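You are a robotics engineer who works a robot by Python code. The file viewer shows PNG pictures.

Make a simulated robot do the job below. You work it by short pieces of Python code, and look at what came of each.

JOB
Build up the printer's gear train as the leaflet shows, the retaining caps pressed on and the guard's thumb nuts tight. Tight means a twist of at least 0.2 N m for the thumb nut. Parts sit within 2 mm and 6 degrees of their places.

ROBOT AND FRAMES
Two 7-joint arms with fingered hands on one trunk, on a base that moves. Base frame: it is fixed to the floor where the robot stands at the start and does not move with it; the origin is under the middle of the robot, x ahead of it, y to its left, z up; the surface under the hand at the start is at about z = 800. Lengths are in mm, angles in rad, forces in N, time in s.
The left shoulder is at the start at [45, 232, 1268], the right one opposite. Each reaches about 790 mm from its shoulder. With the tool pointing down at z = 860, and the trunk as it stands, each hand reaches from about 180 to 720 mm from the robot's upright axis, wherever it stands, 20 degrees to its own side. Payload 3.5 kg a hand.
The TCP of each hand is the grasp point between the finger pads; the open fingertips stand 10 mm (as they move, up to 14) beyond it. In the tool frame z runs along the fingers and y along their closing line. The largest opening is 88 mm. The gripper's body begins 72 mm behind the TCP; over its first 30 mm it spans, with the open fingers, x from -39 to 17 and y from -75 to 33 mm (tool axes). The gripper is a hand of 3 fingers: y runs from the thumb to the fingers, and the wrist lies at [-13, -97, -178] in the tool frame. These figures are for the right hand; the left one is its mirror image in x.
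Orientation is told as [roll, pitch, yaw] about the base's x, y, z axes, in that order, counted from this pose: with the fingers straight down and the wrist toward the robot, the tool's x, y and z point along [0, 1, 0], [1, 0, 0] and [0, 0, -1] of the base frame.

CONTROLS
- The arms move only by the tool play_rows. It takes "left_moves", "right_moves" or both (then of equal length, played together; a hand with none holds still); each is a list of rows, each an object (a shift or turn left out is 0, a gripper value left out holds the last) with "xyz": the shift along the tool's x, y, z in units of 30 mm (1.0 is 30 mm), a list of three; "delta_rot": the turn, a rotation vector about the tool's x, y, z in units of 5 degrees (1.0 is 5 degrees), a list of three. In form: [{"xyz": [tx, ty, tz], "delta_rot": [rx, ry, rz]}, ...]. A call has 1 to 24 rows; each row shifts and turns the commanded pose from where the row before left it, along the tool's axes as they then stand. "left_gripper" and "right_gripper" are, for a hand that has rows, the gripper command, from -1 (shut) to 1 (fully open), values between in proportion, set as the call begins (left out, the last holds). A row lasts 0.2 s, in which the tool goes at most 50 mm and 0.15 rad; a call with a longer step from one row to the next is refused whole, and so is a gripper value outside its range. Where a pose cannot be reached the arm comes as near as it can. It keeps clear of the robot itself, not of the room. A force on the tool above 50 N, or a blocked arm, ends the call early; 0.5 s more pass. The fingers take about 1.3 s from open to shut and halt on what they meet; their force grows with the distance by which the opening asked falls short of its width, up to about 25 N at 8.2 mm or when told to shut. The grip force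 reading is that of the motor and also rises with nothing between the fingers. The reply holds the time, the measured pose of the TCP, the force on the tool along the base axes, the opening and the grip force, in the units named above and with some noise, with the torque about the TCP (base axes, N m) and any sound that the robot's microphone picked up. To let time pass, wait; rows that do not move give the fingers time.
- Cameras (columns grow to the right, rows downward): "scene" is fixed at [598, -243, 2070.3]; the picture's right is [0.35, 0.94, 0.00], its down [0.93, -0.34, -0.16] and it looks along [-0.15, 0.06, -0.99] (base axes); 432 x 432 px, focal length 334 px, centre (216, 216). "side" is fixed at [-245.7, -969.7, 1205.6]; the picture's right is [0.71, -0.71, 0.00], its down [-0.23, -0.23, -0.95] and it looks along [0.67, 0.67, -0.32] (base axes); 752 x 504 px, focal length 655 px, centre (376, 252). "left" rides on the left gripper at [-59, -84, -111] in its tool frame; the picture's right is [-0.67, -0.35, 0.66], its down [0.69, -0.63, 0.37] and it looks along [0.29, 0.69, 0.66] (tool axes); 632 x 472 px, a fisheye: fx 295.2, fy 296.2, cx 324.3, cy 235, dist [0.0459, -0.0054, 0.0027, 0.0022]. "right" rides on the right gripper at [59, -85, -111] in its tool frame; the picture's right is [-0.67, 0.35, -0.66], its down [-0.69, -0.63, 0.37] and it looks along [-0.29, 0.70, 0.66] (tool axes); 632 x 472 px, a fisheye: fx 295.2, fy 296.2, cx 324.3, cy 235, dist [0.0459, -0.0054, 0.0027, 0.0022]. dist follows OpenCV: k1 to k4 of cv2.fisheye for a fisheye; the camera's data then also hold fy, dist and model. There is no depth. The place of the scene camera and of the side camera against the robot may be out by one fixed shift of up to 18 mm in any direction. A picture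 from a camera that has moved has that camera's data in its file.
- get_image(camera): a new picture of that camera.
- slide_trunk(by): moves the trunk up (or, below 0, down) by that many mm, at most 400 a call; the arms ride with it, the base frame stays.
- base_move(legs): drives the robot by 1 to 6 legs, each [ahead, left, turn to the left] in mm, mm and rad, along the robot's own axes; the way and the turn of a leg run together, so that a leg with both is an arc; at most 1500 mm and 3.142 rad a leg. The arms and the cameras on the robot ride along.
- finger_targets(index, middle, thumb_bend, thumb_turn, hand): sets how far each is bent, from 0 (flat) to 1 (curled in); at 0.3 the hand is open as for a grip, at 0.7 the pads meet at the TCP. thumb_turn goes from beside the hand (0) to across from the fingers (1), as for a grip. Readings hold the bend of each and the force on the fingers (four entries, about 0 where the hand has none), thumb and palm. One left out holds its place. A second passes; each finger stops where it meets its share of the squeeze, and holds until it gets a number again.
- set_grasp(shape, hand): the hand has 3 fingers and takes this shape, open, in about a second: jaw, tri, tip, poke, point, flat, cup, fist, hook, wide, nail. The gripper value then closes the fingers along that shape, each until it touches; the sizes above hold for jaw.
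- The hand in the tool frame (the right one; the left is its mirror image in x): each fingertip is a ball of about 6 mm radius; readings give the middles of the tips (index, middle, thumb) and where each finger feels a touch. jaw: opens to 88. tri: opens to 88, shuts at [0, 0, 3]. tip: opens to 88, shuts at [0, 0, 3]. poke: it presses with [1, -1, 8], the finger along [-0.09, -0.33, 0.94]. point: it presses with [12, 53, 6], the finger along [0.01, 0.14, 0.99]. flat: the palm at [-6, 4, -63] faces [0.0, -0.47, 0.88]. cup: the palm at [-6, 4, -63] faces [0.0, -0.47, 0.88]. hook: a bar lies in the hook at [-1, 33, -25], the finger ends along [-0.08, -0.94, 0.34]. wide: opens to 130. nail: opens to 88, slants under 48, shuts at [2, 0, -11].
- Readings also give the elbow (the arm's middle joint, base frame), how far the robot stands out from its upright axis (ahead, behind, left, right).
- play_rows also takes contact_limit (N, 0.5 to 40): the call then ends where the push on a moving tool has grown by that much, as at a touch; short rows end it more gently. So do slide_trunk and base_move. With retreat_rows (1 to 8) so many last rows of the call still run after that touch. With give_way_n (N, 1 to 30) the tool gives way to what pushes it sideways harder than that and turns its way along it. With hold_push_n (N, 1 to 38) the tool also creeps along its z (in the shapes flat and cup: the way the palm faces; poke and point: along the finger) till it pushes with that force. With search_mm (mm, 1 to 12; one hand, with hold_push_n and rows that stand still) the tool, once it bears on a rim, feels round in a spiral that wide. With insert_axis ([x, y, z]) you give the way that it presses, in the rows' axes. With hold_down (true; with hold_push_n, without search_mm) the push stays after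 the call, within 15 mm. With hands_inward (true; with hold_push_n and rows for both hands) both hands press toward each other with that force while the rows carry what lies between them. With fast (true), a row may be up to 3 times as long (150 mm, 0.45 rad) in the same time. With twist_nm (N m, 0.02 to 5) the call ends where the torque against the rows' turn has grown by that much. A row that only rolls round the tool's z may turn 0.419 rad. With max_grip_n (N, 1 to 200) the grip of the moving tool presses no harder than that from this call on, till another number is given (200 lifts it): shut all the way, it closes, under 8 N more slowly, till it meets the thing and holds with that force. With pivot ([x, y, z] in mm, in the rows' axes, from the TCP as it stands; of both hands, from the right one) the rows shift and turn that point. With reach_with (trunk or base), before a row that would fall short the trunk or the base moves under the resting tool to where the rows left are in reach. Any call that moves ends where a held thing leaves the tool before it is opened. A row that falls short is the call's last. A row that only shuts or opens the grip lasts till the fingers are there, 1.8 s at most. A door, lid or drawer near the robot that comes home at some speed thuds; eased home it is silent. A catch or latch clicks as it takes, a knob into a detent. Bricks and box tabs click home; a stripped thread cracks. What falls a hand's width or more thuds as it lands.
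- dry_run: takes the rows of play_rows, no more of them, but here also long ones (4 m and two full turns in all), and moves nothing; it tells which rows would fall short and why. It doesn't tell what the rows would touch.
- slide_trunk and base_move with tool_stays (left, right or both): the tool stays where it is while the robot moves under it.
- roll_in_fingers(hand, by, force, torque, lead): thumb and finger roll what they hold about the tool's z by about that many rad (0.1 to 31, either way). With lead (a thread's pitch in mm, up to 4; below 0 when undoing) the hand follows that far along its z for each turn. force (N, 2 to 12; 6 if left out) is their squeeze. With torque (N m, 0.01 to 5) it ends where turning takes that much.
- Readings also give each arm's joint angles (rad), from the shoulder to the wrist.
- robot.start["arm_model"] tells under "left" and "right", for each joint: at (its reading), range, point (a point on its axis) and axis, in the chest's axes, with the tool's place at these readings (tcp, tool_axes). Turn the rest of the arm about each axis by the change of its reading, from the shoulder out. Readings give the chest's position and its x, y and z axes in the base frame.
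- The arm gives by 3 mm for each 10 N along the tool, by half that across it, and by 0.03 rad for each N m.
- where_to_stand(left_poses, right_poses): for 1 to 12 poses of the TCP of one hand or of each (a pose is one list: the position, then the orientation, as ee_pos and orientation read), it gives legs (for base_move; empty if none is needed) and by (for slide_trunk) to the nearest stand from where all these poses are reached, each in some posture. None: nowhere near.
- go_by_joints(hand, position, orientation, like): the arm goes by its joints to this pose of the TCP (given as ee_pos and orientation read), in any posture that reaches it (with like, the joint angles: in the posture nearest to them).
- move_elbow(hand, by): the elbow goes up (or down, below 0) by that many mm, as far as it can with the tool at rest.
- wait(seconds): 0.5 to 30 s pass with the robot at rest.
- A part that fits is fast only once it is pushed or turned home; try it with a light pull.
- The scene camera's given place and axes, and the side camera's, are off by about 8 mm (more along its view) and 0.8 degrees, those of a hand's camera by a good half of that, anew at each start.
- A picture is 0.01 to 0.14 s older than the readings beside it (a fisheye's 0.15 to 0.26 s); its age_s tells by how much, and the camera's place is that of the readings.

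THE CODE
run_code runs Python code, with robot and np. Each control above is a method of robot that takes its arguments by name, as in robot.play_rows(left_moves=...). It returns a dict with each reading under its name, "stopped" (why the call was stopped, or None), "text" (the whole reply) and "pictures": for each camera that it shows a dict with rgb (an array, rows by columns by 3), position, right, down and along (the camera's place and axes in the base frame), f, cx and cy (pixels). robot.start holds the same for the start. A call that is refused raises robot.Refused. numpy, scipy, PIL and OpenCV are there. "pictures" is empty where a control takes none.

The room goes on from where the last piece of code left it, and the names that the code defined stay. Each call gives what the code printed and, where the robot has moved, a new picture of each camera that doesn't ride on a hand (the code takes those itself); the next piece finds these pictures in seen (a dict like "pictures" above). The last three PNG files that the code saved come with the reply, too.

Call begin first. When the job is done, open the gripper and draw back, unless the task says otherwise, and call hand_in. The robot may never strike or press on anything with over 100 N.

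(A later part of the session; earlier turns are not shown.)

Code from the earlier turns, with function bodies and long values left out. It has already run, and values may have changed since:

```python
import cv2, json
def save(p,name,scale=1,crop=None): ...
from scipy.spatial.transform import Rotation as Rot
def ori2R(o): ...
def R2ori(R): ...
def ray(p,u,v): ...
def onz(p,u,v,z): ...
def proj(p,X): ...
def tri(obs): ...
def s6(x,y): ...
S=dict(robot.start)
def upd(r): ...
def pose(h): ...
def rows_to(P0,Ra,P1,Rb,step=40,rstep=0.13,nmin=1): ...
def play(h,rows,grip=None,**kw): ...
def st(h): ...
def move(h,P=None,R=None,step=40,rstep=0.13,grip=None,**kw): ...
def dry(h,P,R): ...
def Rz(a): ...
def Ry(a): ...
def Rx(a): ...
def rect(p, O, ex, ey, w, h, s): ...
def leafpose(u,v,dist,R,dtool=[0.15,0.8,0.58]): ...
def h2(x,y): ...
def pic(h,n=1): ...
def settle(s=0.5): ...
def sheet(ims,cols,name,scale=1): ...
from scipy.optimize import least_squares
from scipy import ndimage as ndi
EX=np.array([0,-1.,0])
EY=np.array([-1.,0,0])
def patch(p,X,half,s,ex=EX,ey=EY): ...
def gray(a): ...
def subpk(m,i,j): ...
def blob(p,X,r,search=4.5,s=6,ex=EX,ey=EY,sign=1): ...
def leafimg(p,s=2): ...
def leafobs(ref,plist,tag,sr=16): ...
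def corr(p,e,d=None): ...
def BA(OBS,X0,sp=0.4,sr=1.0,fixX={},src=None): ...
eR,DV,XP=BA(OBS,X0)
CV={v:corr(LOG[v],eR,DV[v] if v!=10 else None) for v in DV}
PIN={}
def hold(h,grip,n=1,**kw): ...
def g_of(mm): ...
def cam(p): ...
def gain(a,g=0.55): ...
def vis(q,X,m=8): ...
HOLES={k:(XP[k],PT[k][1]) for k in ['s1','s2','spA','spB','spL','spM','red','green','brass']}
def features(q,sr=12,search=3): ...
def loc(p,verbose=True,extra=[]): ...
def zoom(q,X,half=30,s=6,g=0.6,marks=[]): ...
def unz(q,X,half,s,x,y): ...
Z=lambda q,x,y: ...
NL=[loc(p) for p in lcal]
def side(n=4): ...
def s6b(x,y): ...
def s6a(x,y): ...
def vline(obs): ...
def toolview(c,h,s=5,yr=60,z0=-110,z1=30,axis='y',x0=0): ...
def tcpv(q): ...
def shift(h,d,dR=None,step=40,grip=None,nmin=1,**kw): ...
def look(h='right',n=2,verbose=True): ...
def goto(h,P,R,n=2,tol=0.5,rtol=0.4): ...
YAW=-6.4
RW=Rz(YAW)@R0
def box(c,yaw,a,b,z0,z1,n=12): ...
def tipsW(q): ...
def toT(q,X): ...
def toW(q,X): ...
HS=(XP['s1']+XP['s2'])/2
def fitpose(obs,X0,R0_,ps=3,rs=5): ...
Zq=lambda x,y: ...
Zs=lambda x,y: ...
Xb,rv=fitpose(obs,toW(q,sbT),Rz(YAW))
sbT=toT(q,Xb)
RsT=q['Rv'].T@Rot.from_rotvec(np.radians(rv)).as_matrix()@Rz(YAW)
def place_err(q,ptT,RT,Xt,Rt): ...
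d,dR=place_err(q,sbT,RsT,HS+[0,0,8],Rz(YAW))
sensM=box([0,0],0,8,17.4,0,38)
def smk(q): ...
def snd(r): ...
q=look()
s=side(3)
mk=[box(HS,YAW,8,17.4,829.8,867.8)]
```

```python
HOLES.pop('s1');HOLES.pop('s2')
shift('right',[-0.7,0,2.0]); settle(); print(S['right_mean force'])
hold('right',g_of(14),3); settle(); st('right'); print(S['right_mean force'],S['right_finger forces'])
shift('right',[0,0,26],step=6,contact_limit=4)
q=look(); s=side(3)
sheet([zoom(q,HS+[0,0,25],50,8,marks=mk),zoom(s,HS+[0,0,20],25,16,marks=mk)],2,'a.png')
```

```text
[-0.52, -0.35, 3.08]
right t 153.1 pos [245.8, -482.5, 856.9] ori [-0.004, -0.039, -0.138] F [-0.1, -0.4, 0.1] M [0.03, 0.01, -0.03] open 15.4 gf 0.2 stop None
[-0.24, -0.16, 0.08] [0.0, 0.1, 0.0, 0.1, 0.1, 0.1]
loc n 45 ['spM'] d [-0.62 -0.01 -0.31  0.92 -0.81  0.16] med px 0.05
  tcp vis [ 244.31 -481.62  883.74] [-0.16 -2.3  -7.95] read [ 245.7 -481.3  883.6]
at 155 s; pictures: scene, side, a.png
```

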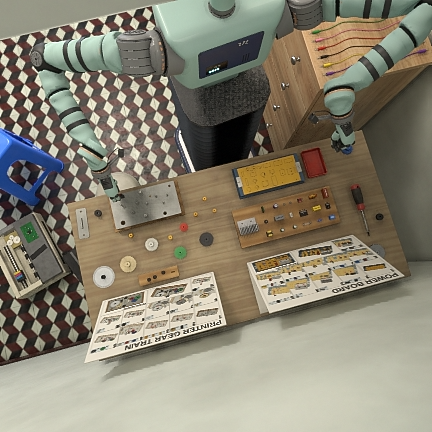

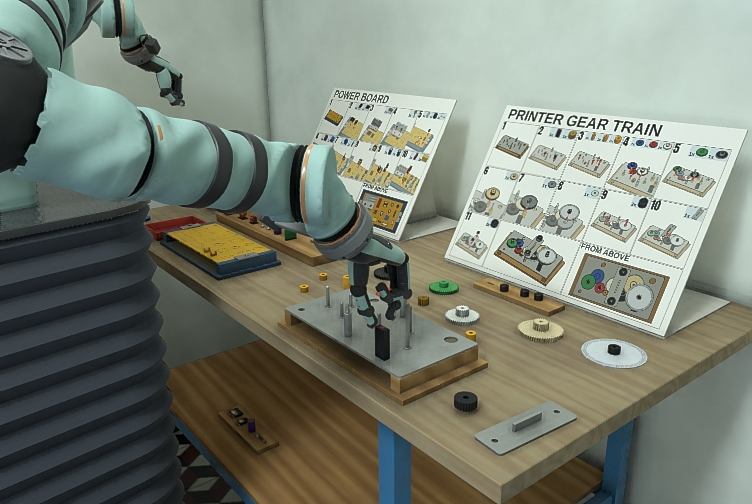

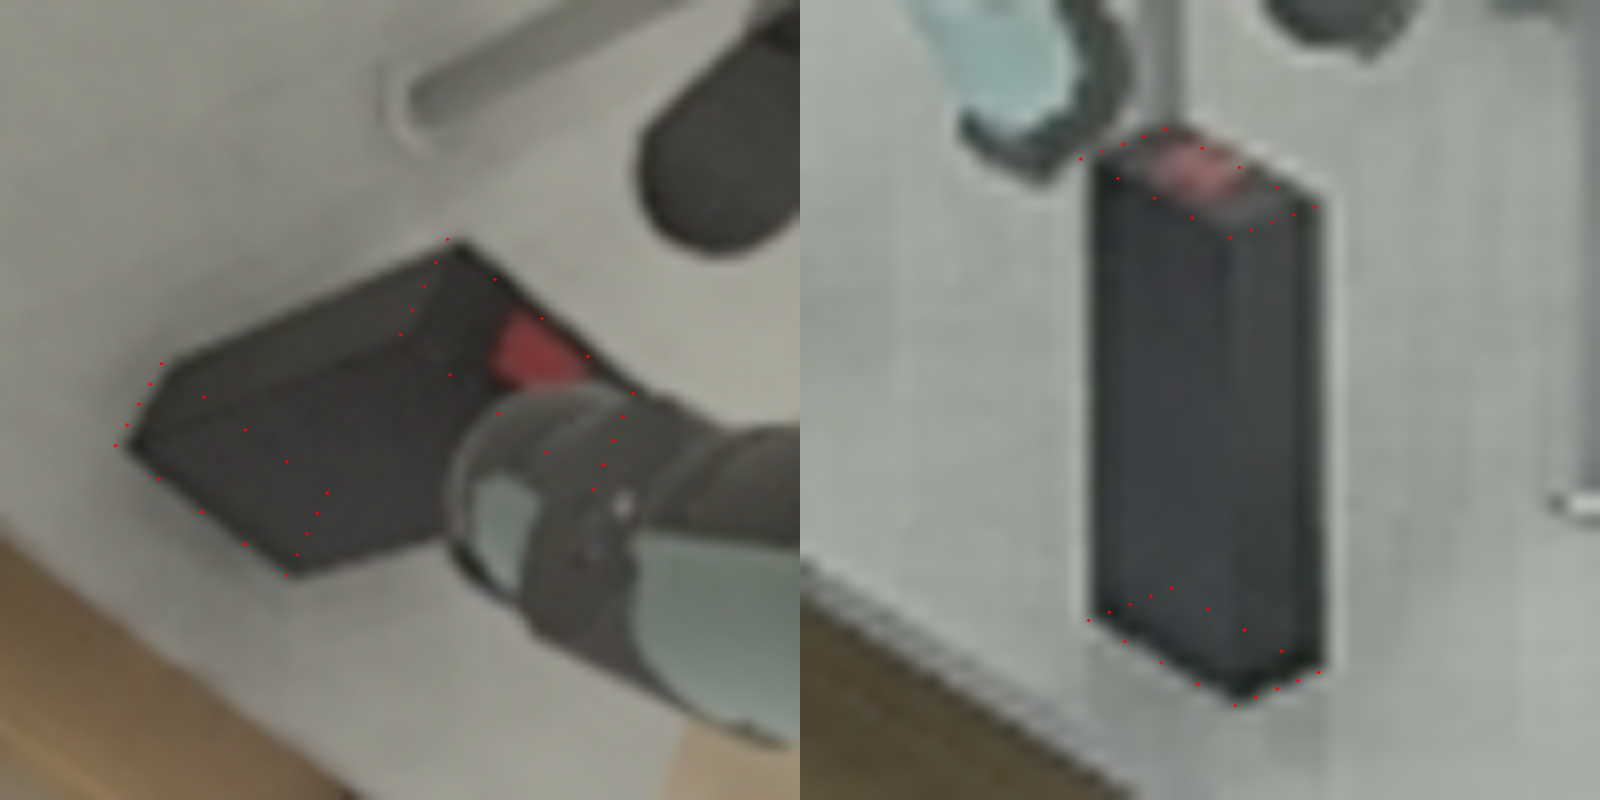

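```python
def snd(r): 
    return [l for l in r['text'].split('\n') if not l.startswith(('left_','right_','time','trunk','robot x','stands','chest','right joints','left joints'))]
shift('right',[0,0,45]); upd(robot.set_grasp(shape='poke',hand='right')); print(S['right_fingertips'])
tip=np.array(S['right_fingertips'][0]); 
q=goto('right',np.array([HS[0],HS[1],867.8+6+12])-RW@tip,RW,n=1)
def press(h,F,maxd=12,step=1.0):
    d=0
    while d<maxd:
        r=shift(h,[0,0,-step],step=step/2); settle(); d+=step; f=S[h+'_mean force']
        print('  z',S[h+'_ee_pos'],f,snd(r))
        if f[2]>F or r['stopped']: break
shift('right',[0,0,-16],step=2,contact_limit=2); st('right')
press('right',17,9,1.5)
s=side(3); sheet([zoom(s,HS+[0,0,20],25,16,marks=mk)],2,'a.png')
shift('right',[0,0,60],step=15)
```

```text
[[1.2, 7.8, 4.8], [-8.0, -3.6, -36.6], [9.7, 1.8, -30.2]]
  err [-0.91  0.66  1.62] [ 0.09 -0.01 -0.24]
  err [-1.03 -0.9  -0.02] [ 0.1   0.01 -0.23]
right t 162.3 pos [236.2, -480.1, 876.3] ori [-0.004, 0.001, -0.106] F [0.0, 1.0, 0.3] M [-0.02, -0.03, -0.03] open 0.0 gf 0.2 stop None
  z [237.6, -479.1, 873.2] [-0.37, 0.32, -0.19] ['heard: pop']
  z [238.7, -479.2, 871.8] [-0.37, -0.32, -0.26] []
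  z [236.9, -479.2, 871.2] [-0.02, -0.14, 0.09] []
  z [237.3, -479.7, 869.9] [-0.42, -0.25, -0.27] []
  z [237.2, -479.9, 868.1] [-0.34, -0.19, 0.07] []
  z [236.8, -480.1, 867.2] [-0.13, 0.1, 0.05] []
at 171 s; pictures: scene, side, a.png
```

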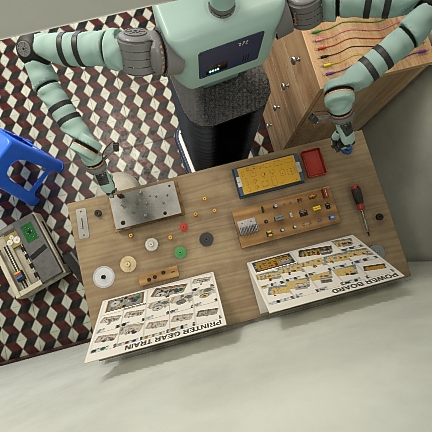

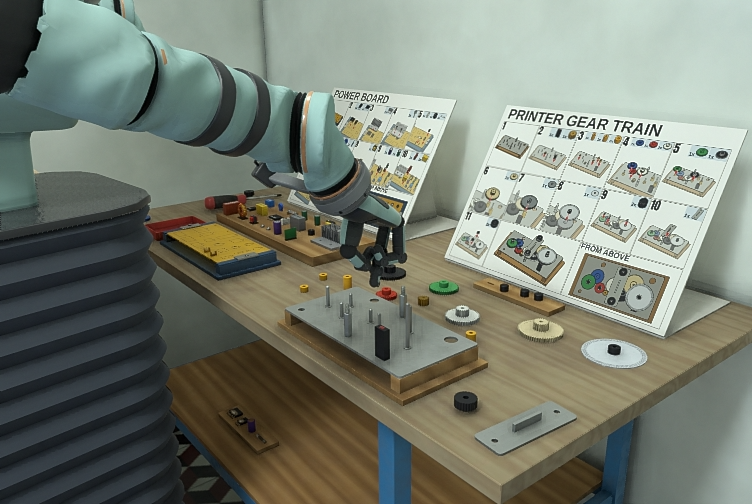

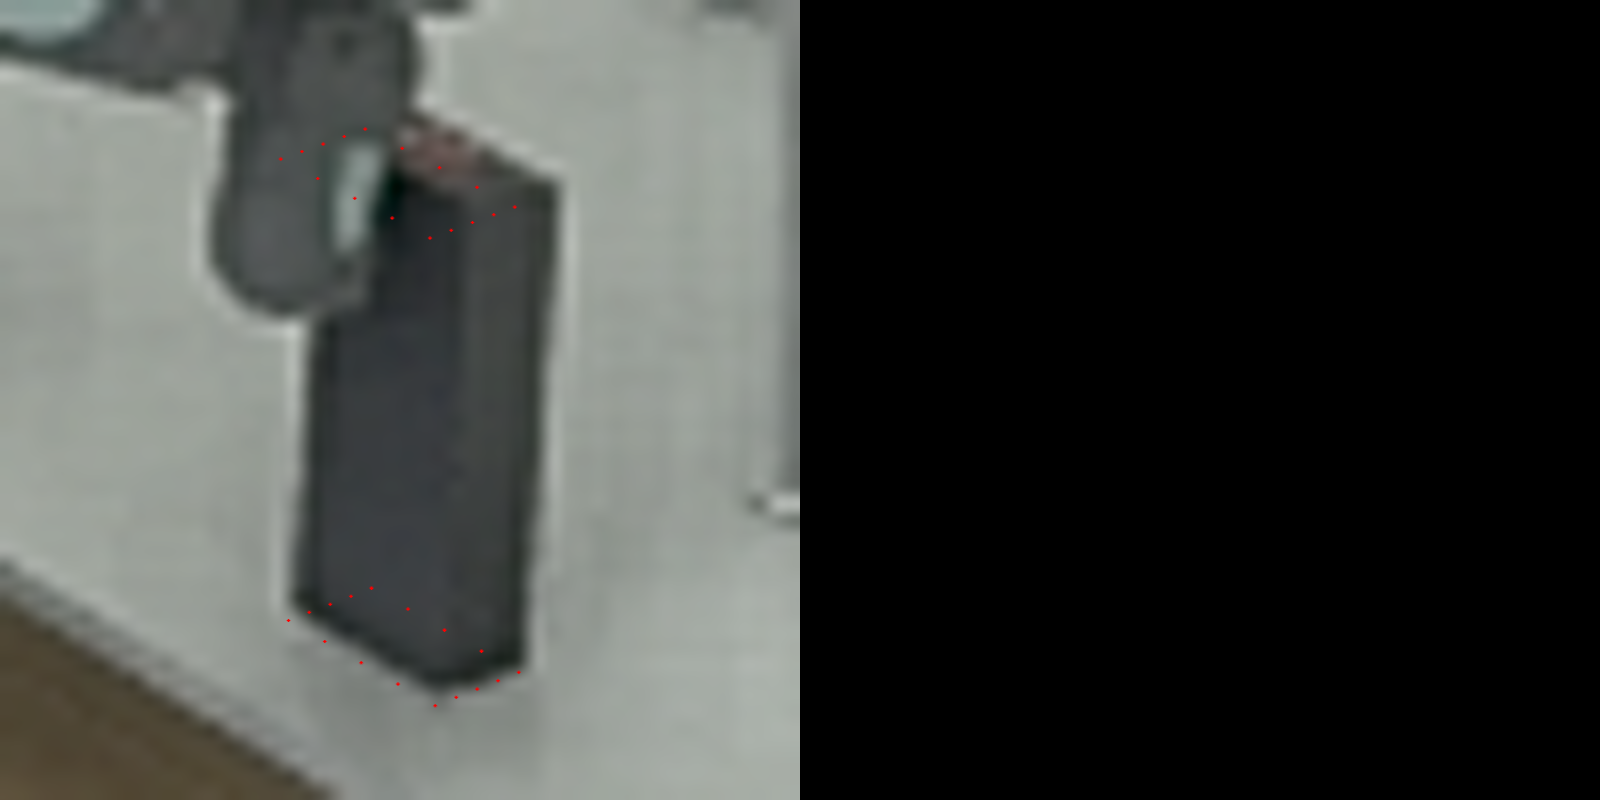

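```python
q=look(); print(S['right_fingertips']); s=side(3)
sheet([zoom(q,HS+[0,0,25],50,8,marks=mk+[tipsW(q)]),zoom(s,HS+[0,0,20],25,16,marks=mk),zoom(q,q['Pv'],50,8,marks=[tipsW(q)]),zoom(s,q['Pv'],25,16,marks=[tipsW(q)])],2,'a.png',0.75)
```

```text
loc n 55 ['spA', 'spB', 'spL', 'spM', 'red', 'brass'] d [-0.2  -0.41 -1.06  0.88  1.2  -1.65] med px 0.05
  tcp vis [ 237.47 -479.19  928.57] [-0.13  0.01 -6.2 ] read [ 237.4 -478.4  929.3]
[[1.2, 0.0, 2.2], [-8.5, -2.8, -40.0], [5.3, -3.1, -34.2]]
at 171 s; pictures: scene, side, a.png
```

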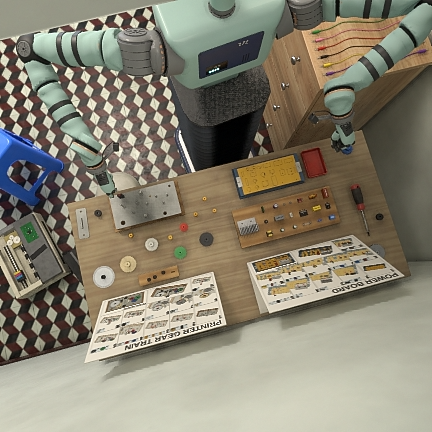

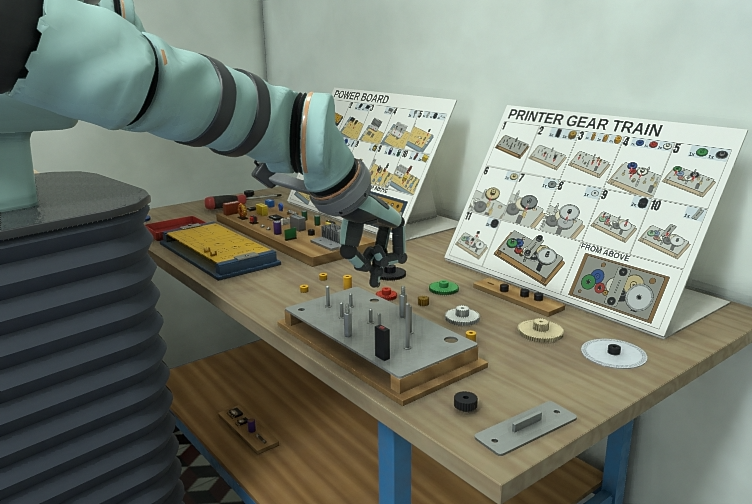

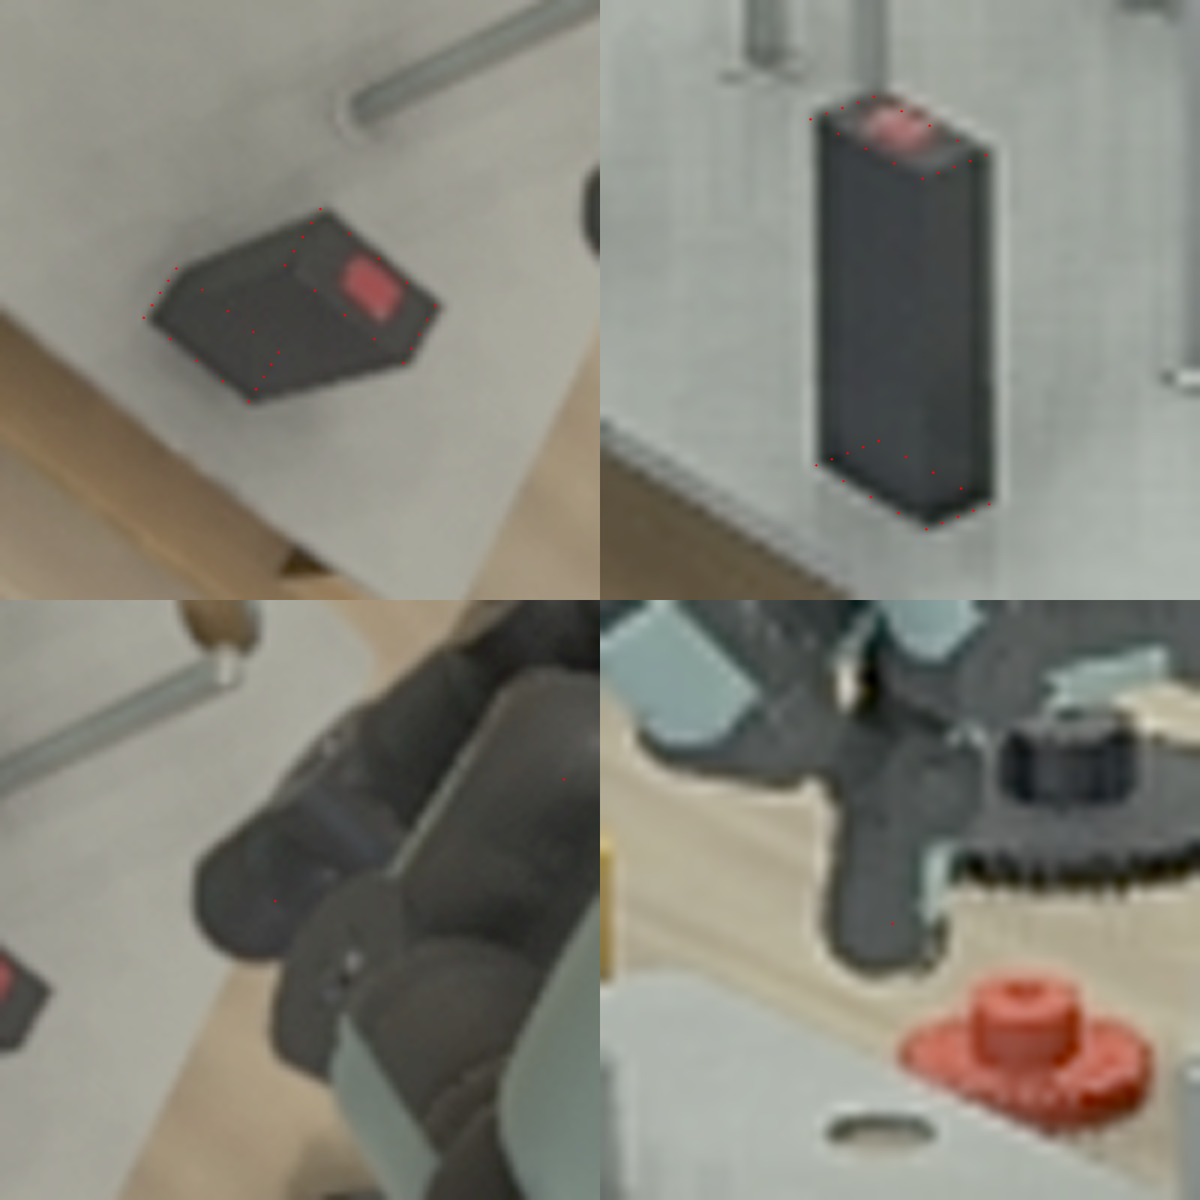

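```python
POKE=np.array([1.5,-0.8,2.4])
q=goto('right',np.array([HS[0],HS[1],867.8+6+5])-RW@POKE,RW,n=2,tol=0.8)
r=shift('right',[0,0,-7],step=1,contact_limit=2); st('right'); print(snd(r))
s=side(2); save(zoom(s,HS+[0,0,30],25,16,marks=mk),'a.png',0.6)
```

```text
err [-1.26  0.71  1.96] [-0.39  0.16  0.24]
  err [ 0.84  0.11 -0.18] [ 0.04 -0.16  0.3 ]
  err [0.39 0.83 0.87] [-0.01 -0.15 -0.23]
STOP stopped in row 5 (right hand): the force on the tool changed by as much as was asked; the commanded pose now lies on the row's line, as far along as the tool got
right t 176.5 pos [245.3, -484.9, 878.1] ori [-0.001, 0.005, -0.108] F [0.3, 0.5, -0.2] M [0.01, 0.0, 0.02] open 0.0 gf 0.0 stop stopped in row 5 (right hand): the force on the tool changed by as much as was asked; the commanded pose now lies on the row's line, as far along as the tool got
['heard: snap', "stopped in row 5 (right hand): the force on the tool changed by as much as was asked; the commanded pose now lies on the row's line, as far along as the tool got"]
at 176 s; pictures: scene, side, a.png
```

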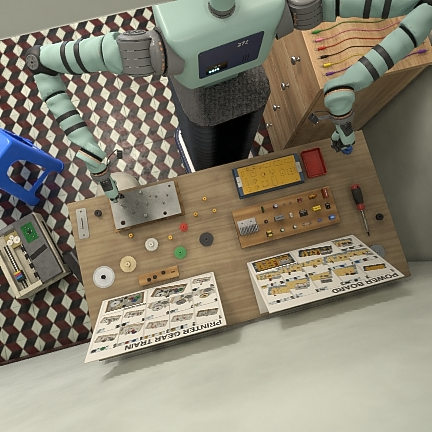

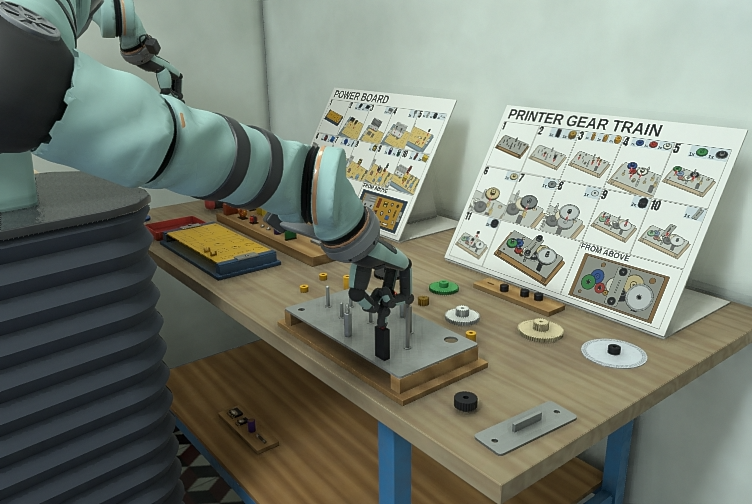

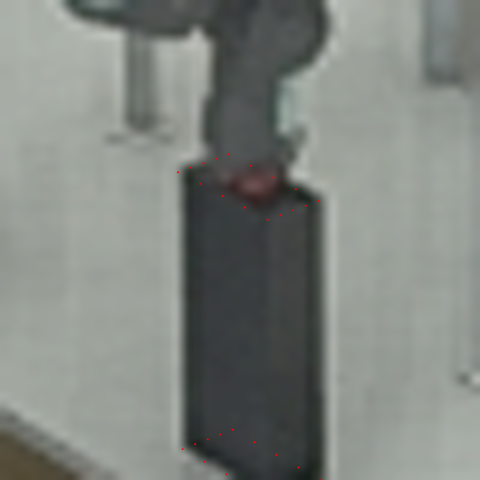

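```python
def upd(r):
    for k,v in r.items():
        if k!='pictures': S[k]=v
    for l in r['text'].split('\n'):
        if l.startswith('heard'): print('   >>',l,'at',r.get('time'))
    return r
def shift(h,d,dR=None,step=40,grip=None,nmin=1,**kw):
    P0,Ra=pose(h); Rb=Ra if dR is None else dR@Ra
    rows=rows_to(P0,Ra,P0+np.array(d,float),Rb,step,0.13,nmin)
    for i in range(0,len(rows),24):
        r=play(h,rows[i:i+24],grip,**kw)
        if r['stopped']: print('STOP',r['stopped'][:110]); break
    return r
def st(h):
    print(h,'pos',S[h+'_ee_pos'],'F',S[h+'_wrist_force'],'M',S[h+'_moment'],'open',S[h+'_opening'],'gf',S[h+'_grasp_force'])
def shape(h,sh,o=None):
    upd(robot.set_grasp(shape=sh,hand=h))
    if o is not None: hold(h,g_of(o),3)
    settle(1.0)
def circ(c,r,z=None,R=np.eye(3),n=28):
    t=np.linspace(0,2*np.pi,n,endpoint=False); c=np.array(c,float).copy()
    if z is not None: c[2]=z
    return c+np.stack([r*np.cos(t),r*np.sin(t),0*t],1)@R.T
def servo(h,ptT,X,heights,R=None,cl=3,step=4,n=1):
    # bring the tool point ptT to X+[0,0,height] in stages, correcting by vision on the way down
    q=look(h,n,False)
    for z in heights:
        dR=None if R is None else R@q['Rv'].T
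        if dR is not None and np.linalg.norm(Rot.from_matrix(dR).as_rotvec())<0.008: dR=None
        Rn=q['Rv'] if dR is None else R
        d=np.array(X)+[0,0,z]-Rn@ptT-q['Pv']; assert np.linalg.norm(d[:2])<15,d
        r=shift(h,d,dR,step=step if np.linalg.norm(d)<25 else 10,contact_limit=cl)
        q=look(h,n,False); print('  at',toW(q,ptT)-X,'d',q['d'][:3],'F',S[h+'_mean force'])
        if r['stopped']: q['hit']=True; break
    return q
def mid(h): t=np.array(S[h+'_fingertips']); return (t[0]+t[2])/2 if S[h+'_shape'] in('tip','nail') else ((t[0]+t[1])/2+t[2])/2
shift('right',[0,0,60],step=15); shape('right','tip',30)
B=XP['brass'].copy(); HOLES.pop('brass')
move('right',[B[0],B[1],930],RW); move('right',[B[0],B[1],860],RW)
print(S['right_fingertips'])
q=servo('right',mid('right'),[B[0],B[1],807.3],[25,8,0],RW)
s=side(2); mk=[circ(B,9.5),circ(B,9.5,800),circ(B,1.6,n=8),tipsW(q)]
def two(q,s,X,mk,name='a.png',h1=40,h2_=25,sc=0.85): sheet([zoom(q,X,h1,800//(2*h1),marks=mk),zoom(s,X,h2_,800//(2*h2_),marks=mk)],2,name,sc)
two(q,s,B,mk)
```

```text
[[-0.2, 19.6, 3.1], [-8.5, -2.8, -40.0], [0.2, -21.6, 3.6]]
  at [ 1.35 -0.96 26.68] d [ 0.2   0.9  -0.77] F [0.03, 0.1, -0.29]
  at [-1.43 -0.67  8.09] d [0.39 1.75 0.27] F [-0.29, -0.4, 0.0]
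  at [ 0.47  0.03 -0.33] d [0.29 0.24 0.1 ] F [0.21, 0.14, 1.08]
at 191 s; pictures: scene, side, a.png
```

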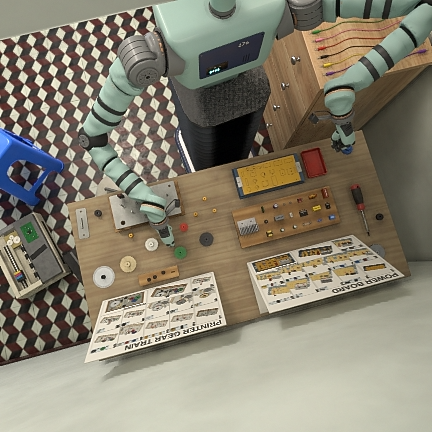

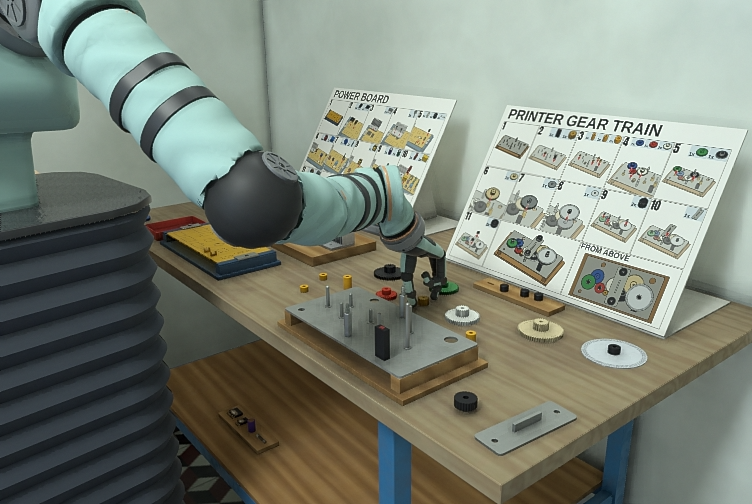

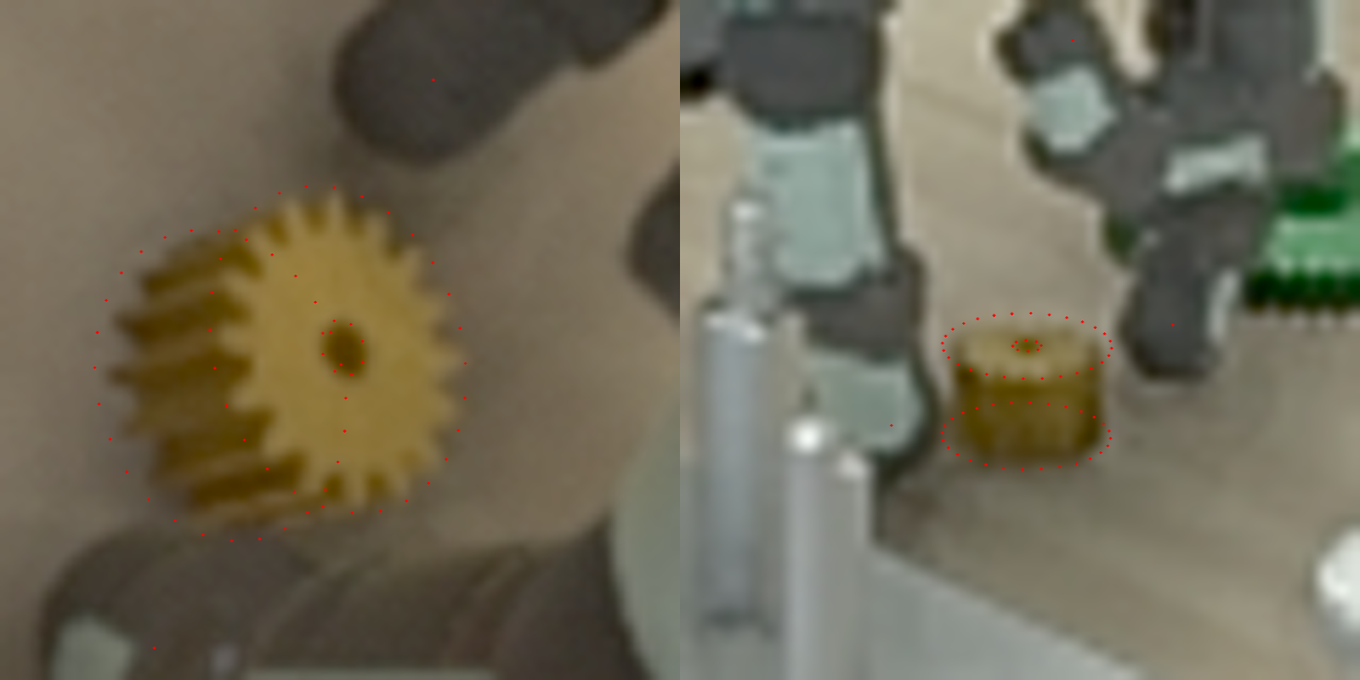

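```python
def grab(h,F,**kw):
    hold(h,-1,1,max_grip_n=F,**kw); settle(); print('grip',S[h+'_opening'],S[h+'_fingertips'],S[h+'_finger forces'],S.get(h+'_touch'),S[h+'_mean force'])
def holeT(q,X,r=2.3,search=4):
    b=blob(q,X,r,search=search); print('  hole',None if b is None else (b[2],round(b[1],1)))
    return b[2]
grab('right',10)
q=look(); H=holeT(q,B,1.5); topT=toT(q,H); axT=q['Rv'].T@np.array([0,0,-1.]); print(topT)
def cylm(q,topT,axT,rs):
    Rq=Rot.align_vectors([q['Rv']@-axT],[[0,0,1]])[0].as_matrix()
    return [circ(toW(q,topT+axT*d),r,R=Rq,n=28 if r>3 else 8) for r,d in rs]
CY=[(9,0),(9,11),(1.6,0)]
i1=zoom(q,H,40,8,marks=cylm(q,topT,axT,CY))
shift('right',[0,0,30],step=8); shift('right',[0,0,60]); q=look(); s=side(2); H=toW(q,topT)
sheet([i1,zoom(q,H,40,8,marks=cylm(q,topT,axT,CY)),zoom(s,H,20,16,marks=cylm(q,topT,axT,CY))],3,'a.png',0.9)
```

```text
grip 10.4 [[0.9, 10.8, 2.7], [-6.4, -2.7, -45.7], [0.1, -11.9, 2.6]] [11.0, 0.0, 0.0, 0.0, 10.0, 0.0] [[-0.1, 8.1, 4.0], None, [0.2, -6.9, 1.4]] [0.06, -0.32, 0.66]
loc n 32 ['spL', 'red', 'green'] d [ 0.27  0.18  0.1  -0.85  2.19  1.08] med px 0.05
  tcp vis [ 452.19 -365.87  810.24] [-0.29  0.23 -6.28] read [ 451.8 -366.1  810.9]
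  hole (array([ 452.57, -366.42,  810.99]), np.float32(21.3))
[-0.5   0.43 -0.75]
loc n 29 ['spL', 'spM', 'red', 'green'] d [ 0.17  0.26 -1.13  0.4  -1.14  0.86] med px 0.04
  tcp vis [ 452.39 -365.9   900.33] [-0.26  0.14 -6.26] read [ 452.2 -366.7  901.3]
at 195 s; pictures: scene, side, a.png
```

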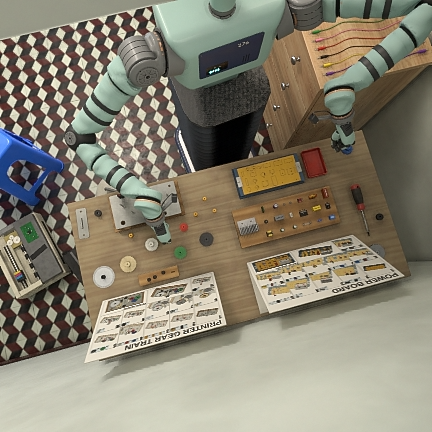

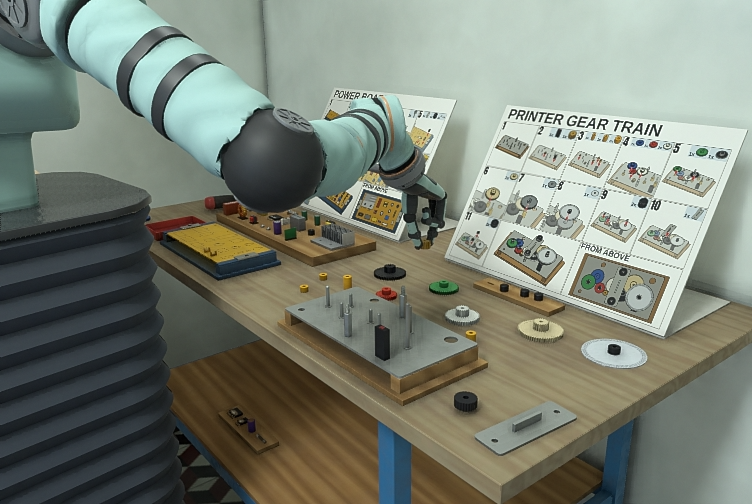

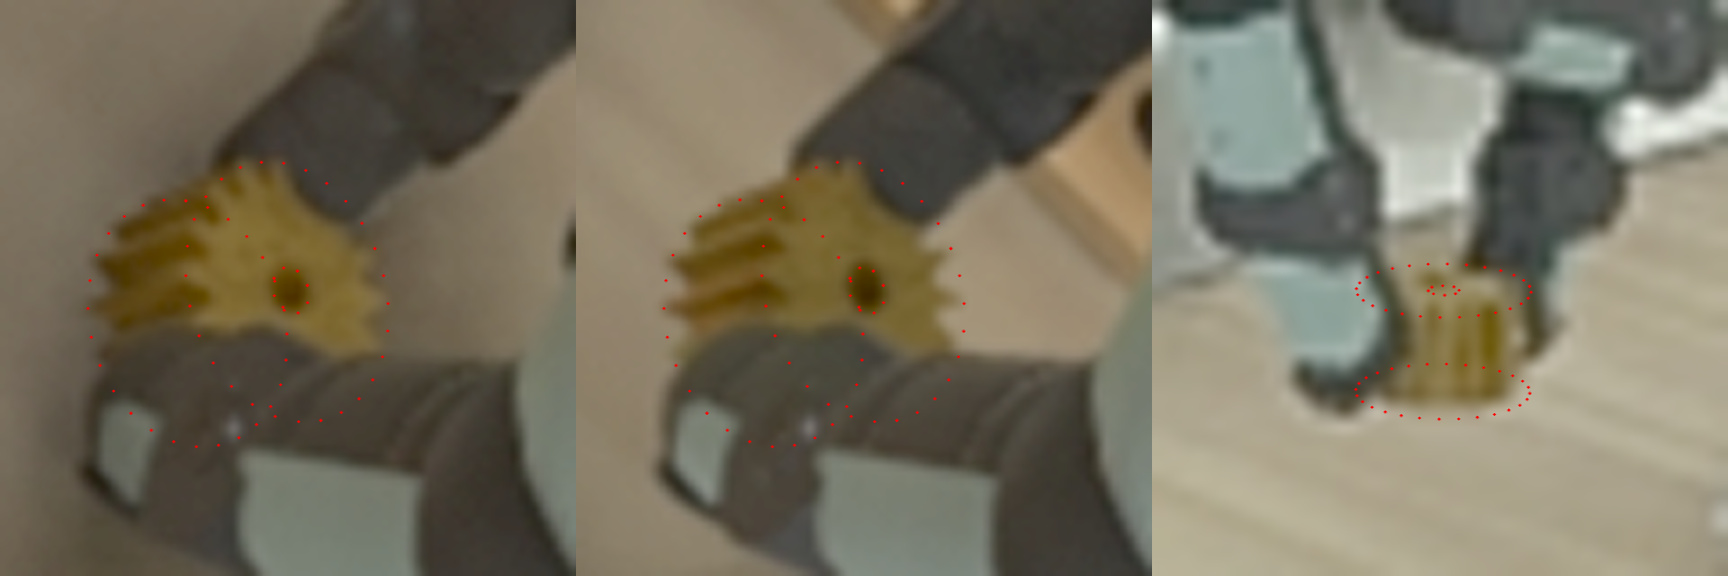

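```python
def pinoff(q,X,r,z0,z1,search=2.0,s=10):
    d=np.array(X)-q['position']; n=np.cross(d,[0,0,1.]); n/=np.linalg.norm(n); W=r+search+2
    g=gray(rect(q,np.array([X[0],X[1],z1])-W*n,n,[0,0,-1.],2*W+0.05,max(z1-z0,1),s)); g=np.median(g,0)
    gr=ndi.gaussian_filter1d(g,3,order=1)*s; k=int(round(r*s)); c=np.arange(int((W-search)*s),int((W+search)*s))
    sc_=np.minimum(-gr[c-k],gr[c+k])*0.5+0.25*(-gr[c-k]+gr[c+k]); i=sc_.argmax()
    if i in(0,len(c)-1): return None
    def pk(a,j):
        j=j-5+a[j-5:j+6].argmax(); dd=a[j-1]-2*a[j]+a[j+1]; return j+(0.5*(a[j-1]-a[j+1])/dd if dd<0 else 0)
    a=pk(-gr,c[i]-k); b=pk(gr,c[i]+k)
    return (a+b)/2/s-W,n,sc_[i],(b-a)/s
PR={k:2.5 for k in PIN}; PR['motor']=1.5; PR['postN']=PR['postF']=5.3
def pinrange(q,k,zb=831):
    X=PIN[k]; d=X-q['position']; el=-d[2]/np.hypot(d[0],d[1]); m=min(PR[k]*el,20)
    return zb+1+m*0.5,X[2]-2-m-(11 if k[0]=='p' else 0)
for k,X in PIN.items():
    A=[];b=[];ws=[]
    for v,c in list(CV.items())+[(100+i,c) for i,c in enumerate(NL)]:
        if v==10 or v<7: continue
        z0,z1=pinrange(c,k)
        if z1-z0<1 or not vis(c,[X[0],X[1],z0]) or not vis(c,X) or np.linalg.norm(X-c['position'])>300: continue
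        o=pinoff(c,X,PR[k],z0,z1)
        if o is None or o[2]<8: continue
        A.append(o[1][:2]); b.append(o[0]); ws.append(o[3])
    if len(A)>=3:
        A=np.array(A);b=np.array(b); x=np.linalg.lstsq(np.vstack([A,0.3*np.eye(2)]),np.r_[b,0,0],rcond=None)[0]; print(k,len(b),x,'res',b-A@x,'w',np.median(ws).round(2))
        if k[0]!='p': PIN[k]=PIN[k]+np.r_[x,0]
PINS_ON={k:831 for k in PIN if k[0]!='p' and k!='motor'}
def loc(p,verbose=True):
    q=cam(p); F=features(q); z=np.zeros(6)
    X=np.array([f[1] for f in F]).reshape(-1,3); U=np.array([f[2] for f in F]).reshape(-1,2); L=[]
    wt=np.array([0.3 if f[0][0]=='L' else 0.2 for f in F])[:,None]
    def f(d):
        c=corr(q,z,d); r=[((proj(c,X)-U)/wt).ravel()] if len(X) else []
        for Xp,uv,uv2,k in L:
            t=uv2-uv; nn=np.array([-t[1],t[0]])/np.linalg.norm(t); r.append([(proj(c,Xp)-uv)@nn/0.15])
        return np.concatenate(r+[d/np.array([.6,.6,.6,1.2,1.2,1.2])])
    s=least_squares(f,z,loss='soft_l1',f_scale=1.5); q2=corr(q,z,s.x)
    for k,zb in PINS_ON.items():
        Xp=PIN[k]; z0,z1=pinrange(q2,k,zb)
        if z1-z0<2 or not vis(q2,[Xp[0],Xp[1],z0]) or not vis(q2,[Xp[0],Xp[1],z1]) or np.linalg.norm(Xp-q2['position'])>300: continue
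        o=pinoff(q2,Xp,PR[k],z0,z1,search=1.5)
        if o is None or o[2]<8 or abs(o[3]-4.9)>0.7: continue
        Xm=np.array([Xp[0],Xp[1],(z0+z1)/2]); L.append((Xm,proj(q2,Xm+o[0]*o[1]),proj(q2,Xm+o[0]*o[1]+[0,0,2]),k))
    if L: s=least_squares(f,s.x,loss='soft_l1',f_scale=1.5); q2=corr(q,z,s.x)
    q2['d']=s.x
    if verbose: print('loc n',len(F),[f[0] for f in F if f[0][0]!='L'],'pins',[l[3] for l in L],s.fun[2*len(F):-6]*0.15,'d',s.x)
    return q2
botT=topT+11*axT
M=PIN['motor'].copy()
move('right',[M[0],M[1],925],RW); move('right',[M[0],M[1],885],RW)
q=servo('right',botT,M,[20,9],RW); q=look(); s=side(4)
mk=cylm(q,topT,axT,CY)+[M,circ(M,1.5,830,n=8)]; two(q,s,toW(q,botT),mk,h2_=20)
print(holeT(q,toW(q,topT),1.5)-toW(q,topT))
```

```text
green 11 [0.16 0.11] res [-0.11  0.06 -0.07 -0.04 -0.08 -0.02  0.27 -0.04  0.17 -0.42 -0.29] w 4.74
blue 14 [0.18 0.09] res [-0.14  0.24 -0.07 -0.08 -0.1   0.01  0.26 -0.08  0.25 -0.65  0.24  0.11 -0.29 -0.32] w 4.89
red 8 [ 0.33 -0.06] res [-0.14 -0.25 -0.14  0.11  0.36 -0.01 -0.62 -0.3 ] w 4.66
motor 5 [ 0.27 -0.87] res [ 0.57  0.62  0.26 -0.13 -1.31] w 2.73
white 7 [ 0.49 -0.18] res [ 0.09 -0.09 -0.15 -0.03  0.22 -0.03 -0.51] w 4.7
black 6 [ 0.01 -0.02] res [ 0.02  0.09 -0.04 -0.07  0.09 -0.08] w 4.87
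beige 4 [ 0.18 -0.08] res [ 0.1   0.07 -0.17 -0.12] w 4.87
grey 5 [0.07 0.02] res [-0.1   0.12  0.06 -0.06 -0.01] w 4.78
postN 6 [ 0.32 -0.43] res [-0.07 -0.24  0.09  0.28  0.08 -0.52] w 10.65
postF 8 [0.15 0.26] res [-0.06 -0.14  0.02  0.14 -0.05  0.14 -0.   -0.25] w 10.58
  at [-0.58 -1.6  19.87] d [-0.43  1.   -0.05] F [-0.15, -0.32, -0.08]
  at [ 0.62 -0.26  9.33] d [-0.21  0.12 -0.79] F [0.0, -0.57, 0.43]
loc n 52 ['spA', 'spL', 'red'] pins ['green', 'blue', 'red'] [ 0.2  -0.01 -0.18] d [-0.21  0.16 -0.77  0.49  0.15 -0.88]
  tcp vis [ 278.34 -382.71  858.43] [ 0.24  0.06 -6.24] read [ 278.4 -382.7  858.7]
  hole (array([ 278.78, -383.49,  859.17]), np.float32(14.9))
[ 0.07 -0.22  0.  ]
at 202 s; pictures: scene, side, a.png
```

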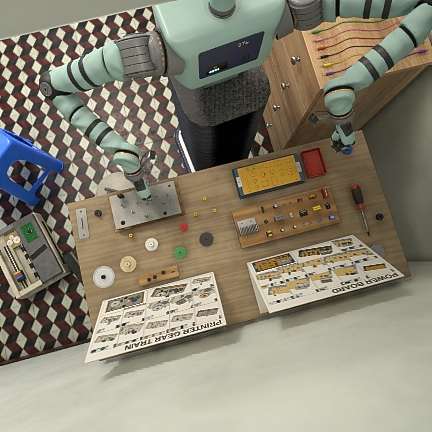

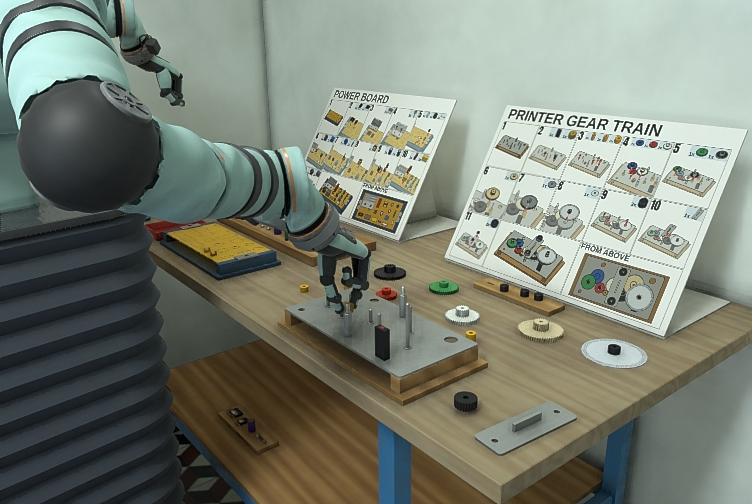

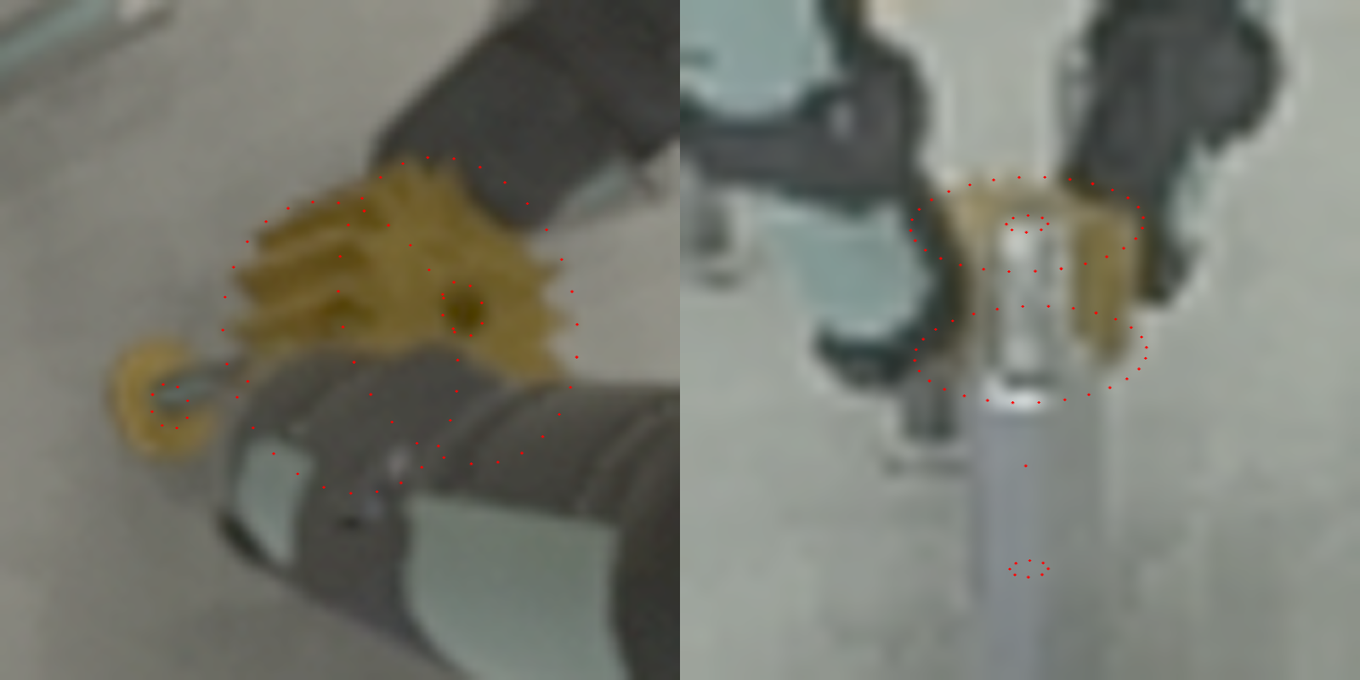

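```python
cs=[]
for c in [CV[v] for v in (7,8,9,11,12,16)]+[q]:
    a=patch(c,[278,-382,829.9],8,8).astype(float); y=(a[...,0]+a[...,1])/2-a[...,2]; m=y>(y.max()+np.median(y[:8]))/2
    pts=np.argwhere(m)[:,::-1].astype(np.float32); (x,y_),r=cv2.minEnclosingCircle(pts)
    cs.append(np.array([278,-382,829.9])+(x/8-8)*EX+(y_/8-8)*EY); print(cs[-1],r/8)
PIN['motor']=np.r_[np.mean(cs,0)[:2],839]; M=PIN['motor'].copy(); print(M)
topT=topT+[0.3,-0.45,-0.6]; botT=topT+11*axT
q=servo('right',botT,M,[3],RW,step=2)
d=M-toW(q,botT); d[2]=-14
r=shift('right',d*[0.7,0.7,1],step=1,contact_limit=3); q=look(); print(toW(q,botT)-M,S['right_mean force'])
s=side(3); mk=cylm(q,topT,axT,CY)+[M,circ(M,1.5,830,n=8)]; two(q,s,toW(q,botT),mk,h2_=20)
```

```text
[ 277.97 -381.92  829.9 ] 3.930124282836914
[ 277.68 -382.13  829.9 ] 3.854299783706665
[ 278.1  -381.86  829.9 ] 3.954958438873291
[ 278.15 -381.77  829.9 ] 4.008212089538574
[ 277.6  -382.01  829.9 ] 4.011180877685547
[ 278.13 -382.    829.9 ] 3.923915147781372
[ 280.62 -384.2   829.9 ] 6.804067611694336
[ 278.32 -382.27  839.  ]
  at [-0.18 -0.7   2.7 ] d [-0.7   0.22 -0.79] F [0.08, -0.18, 0.06]
   >> heard: snap at 207.9
STOP stopped in row 15 (right hand): the force on the tool changed by as much as was asked; the commanded pose now 
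loc n 47 ['spA'] pins ['green', 'blue', 'red'] [ 0.13 -0.11 -0.09] d [-0.46  1.63 -0.79  0.19  0.12 -1.43]
  tcp vis [ 277.94 -382.32  840.56] [ 0.24  0.03 -6.23] read [ 278.9 -383.9  841. ]
[-0.38 -0.16 -8.09] [0.39, 0.49, 0.92]
at 208 s; pictures: scene, side, a.png
```

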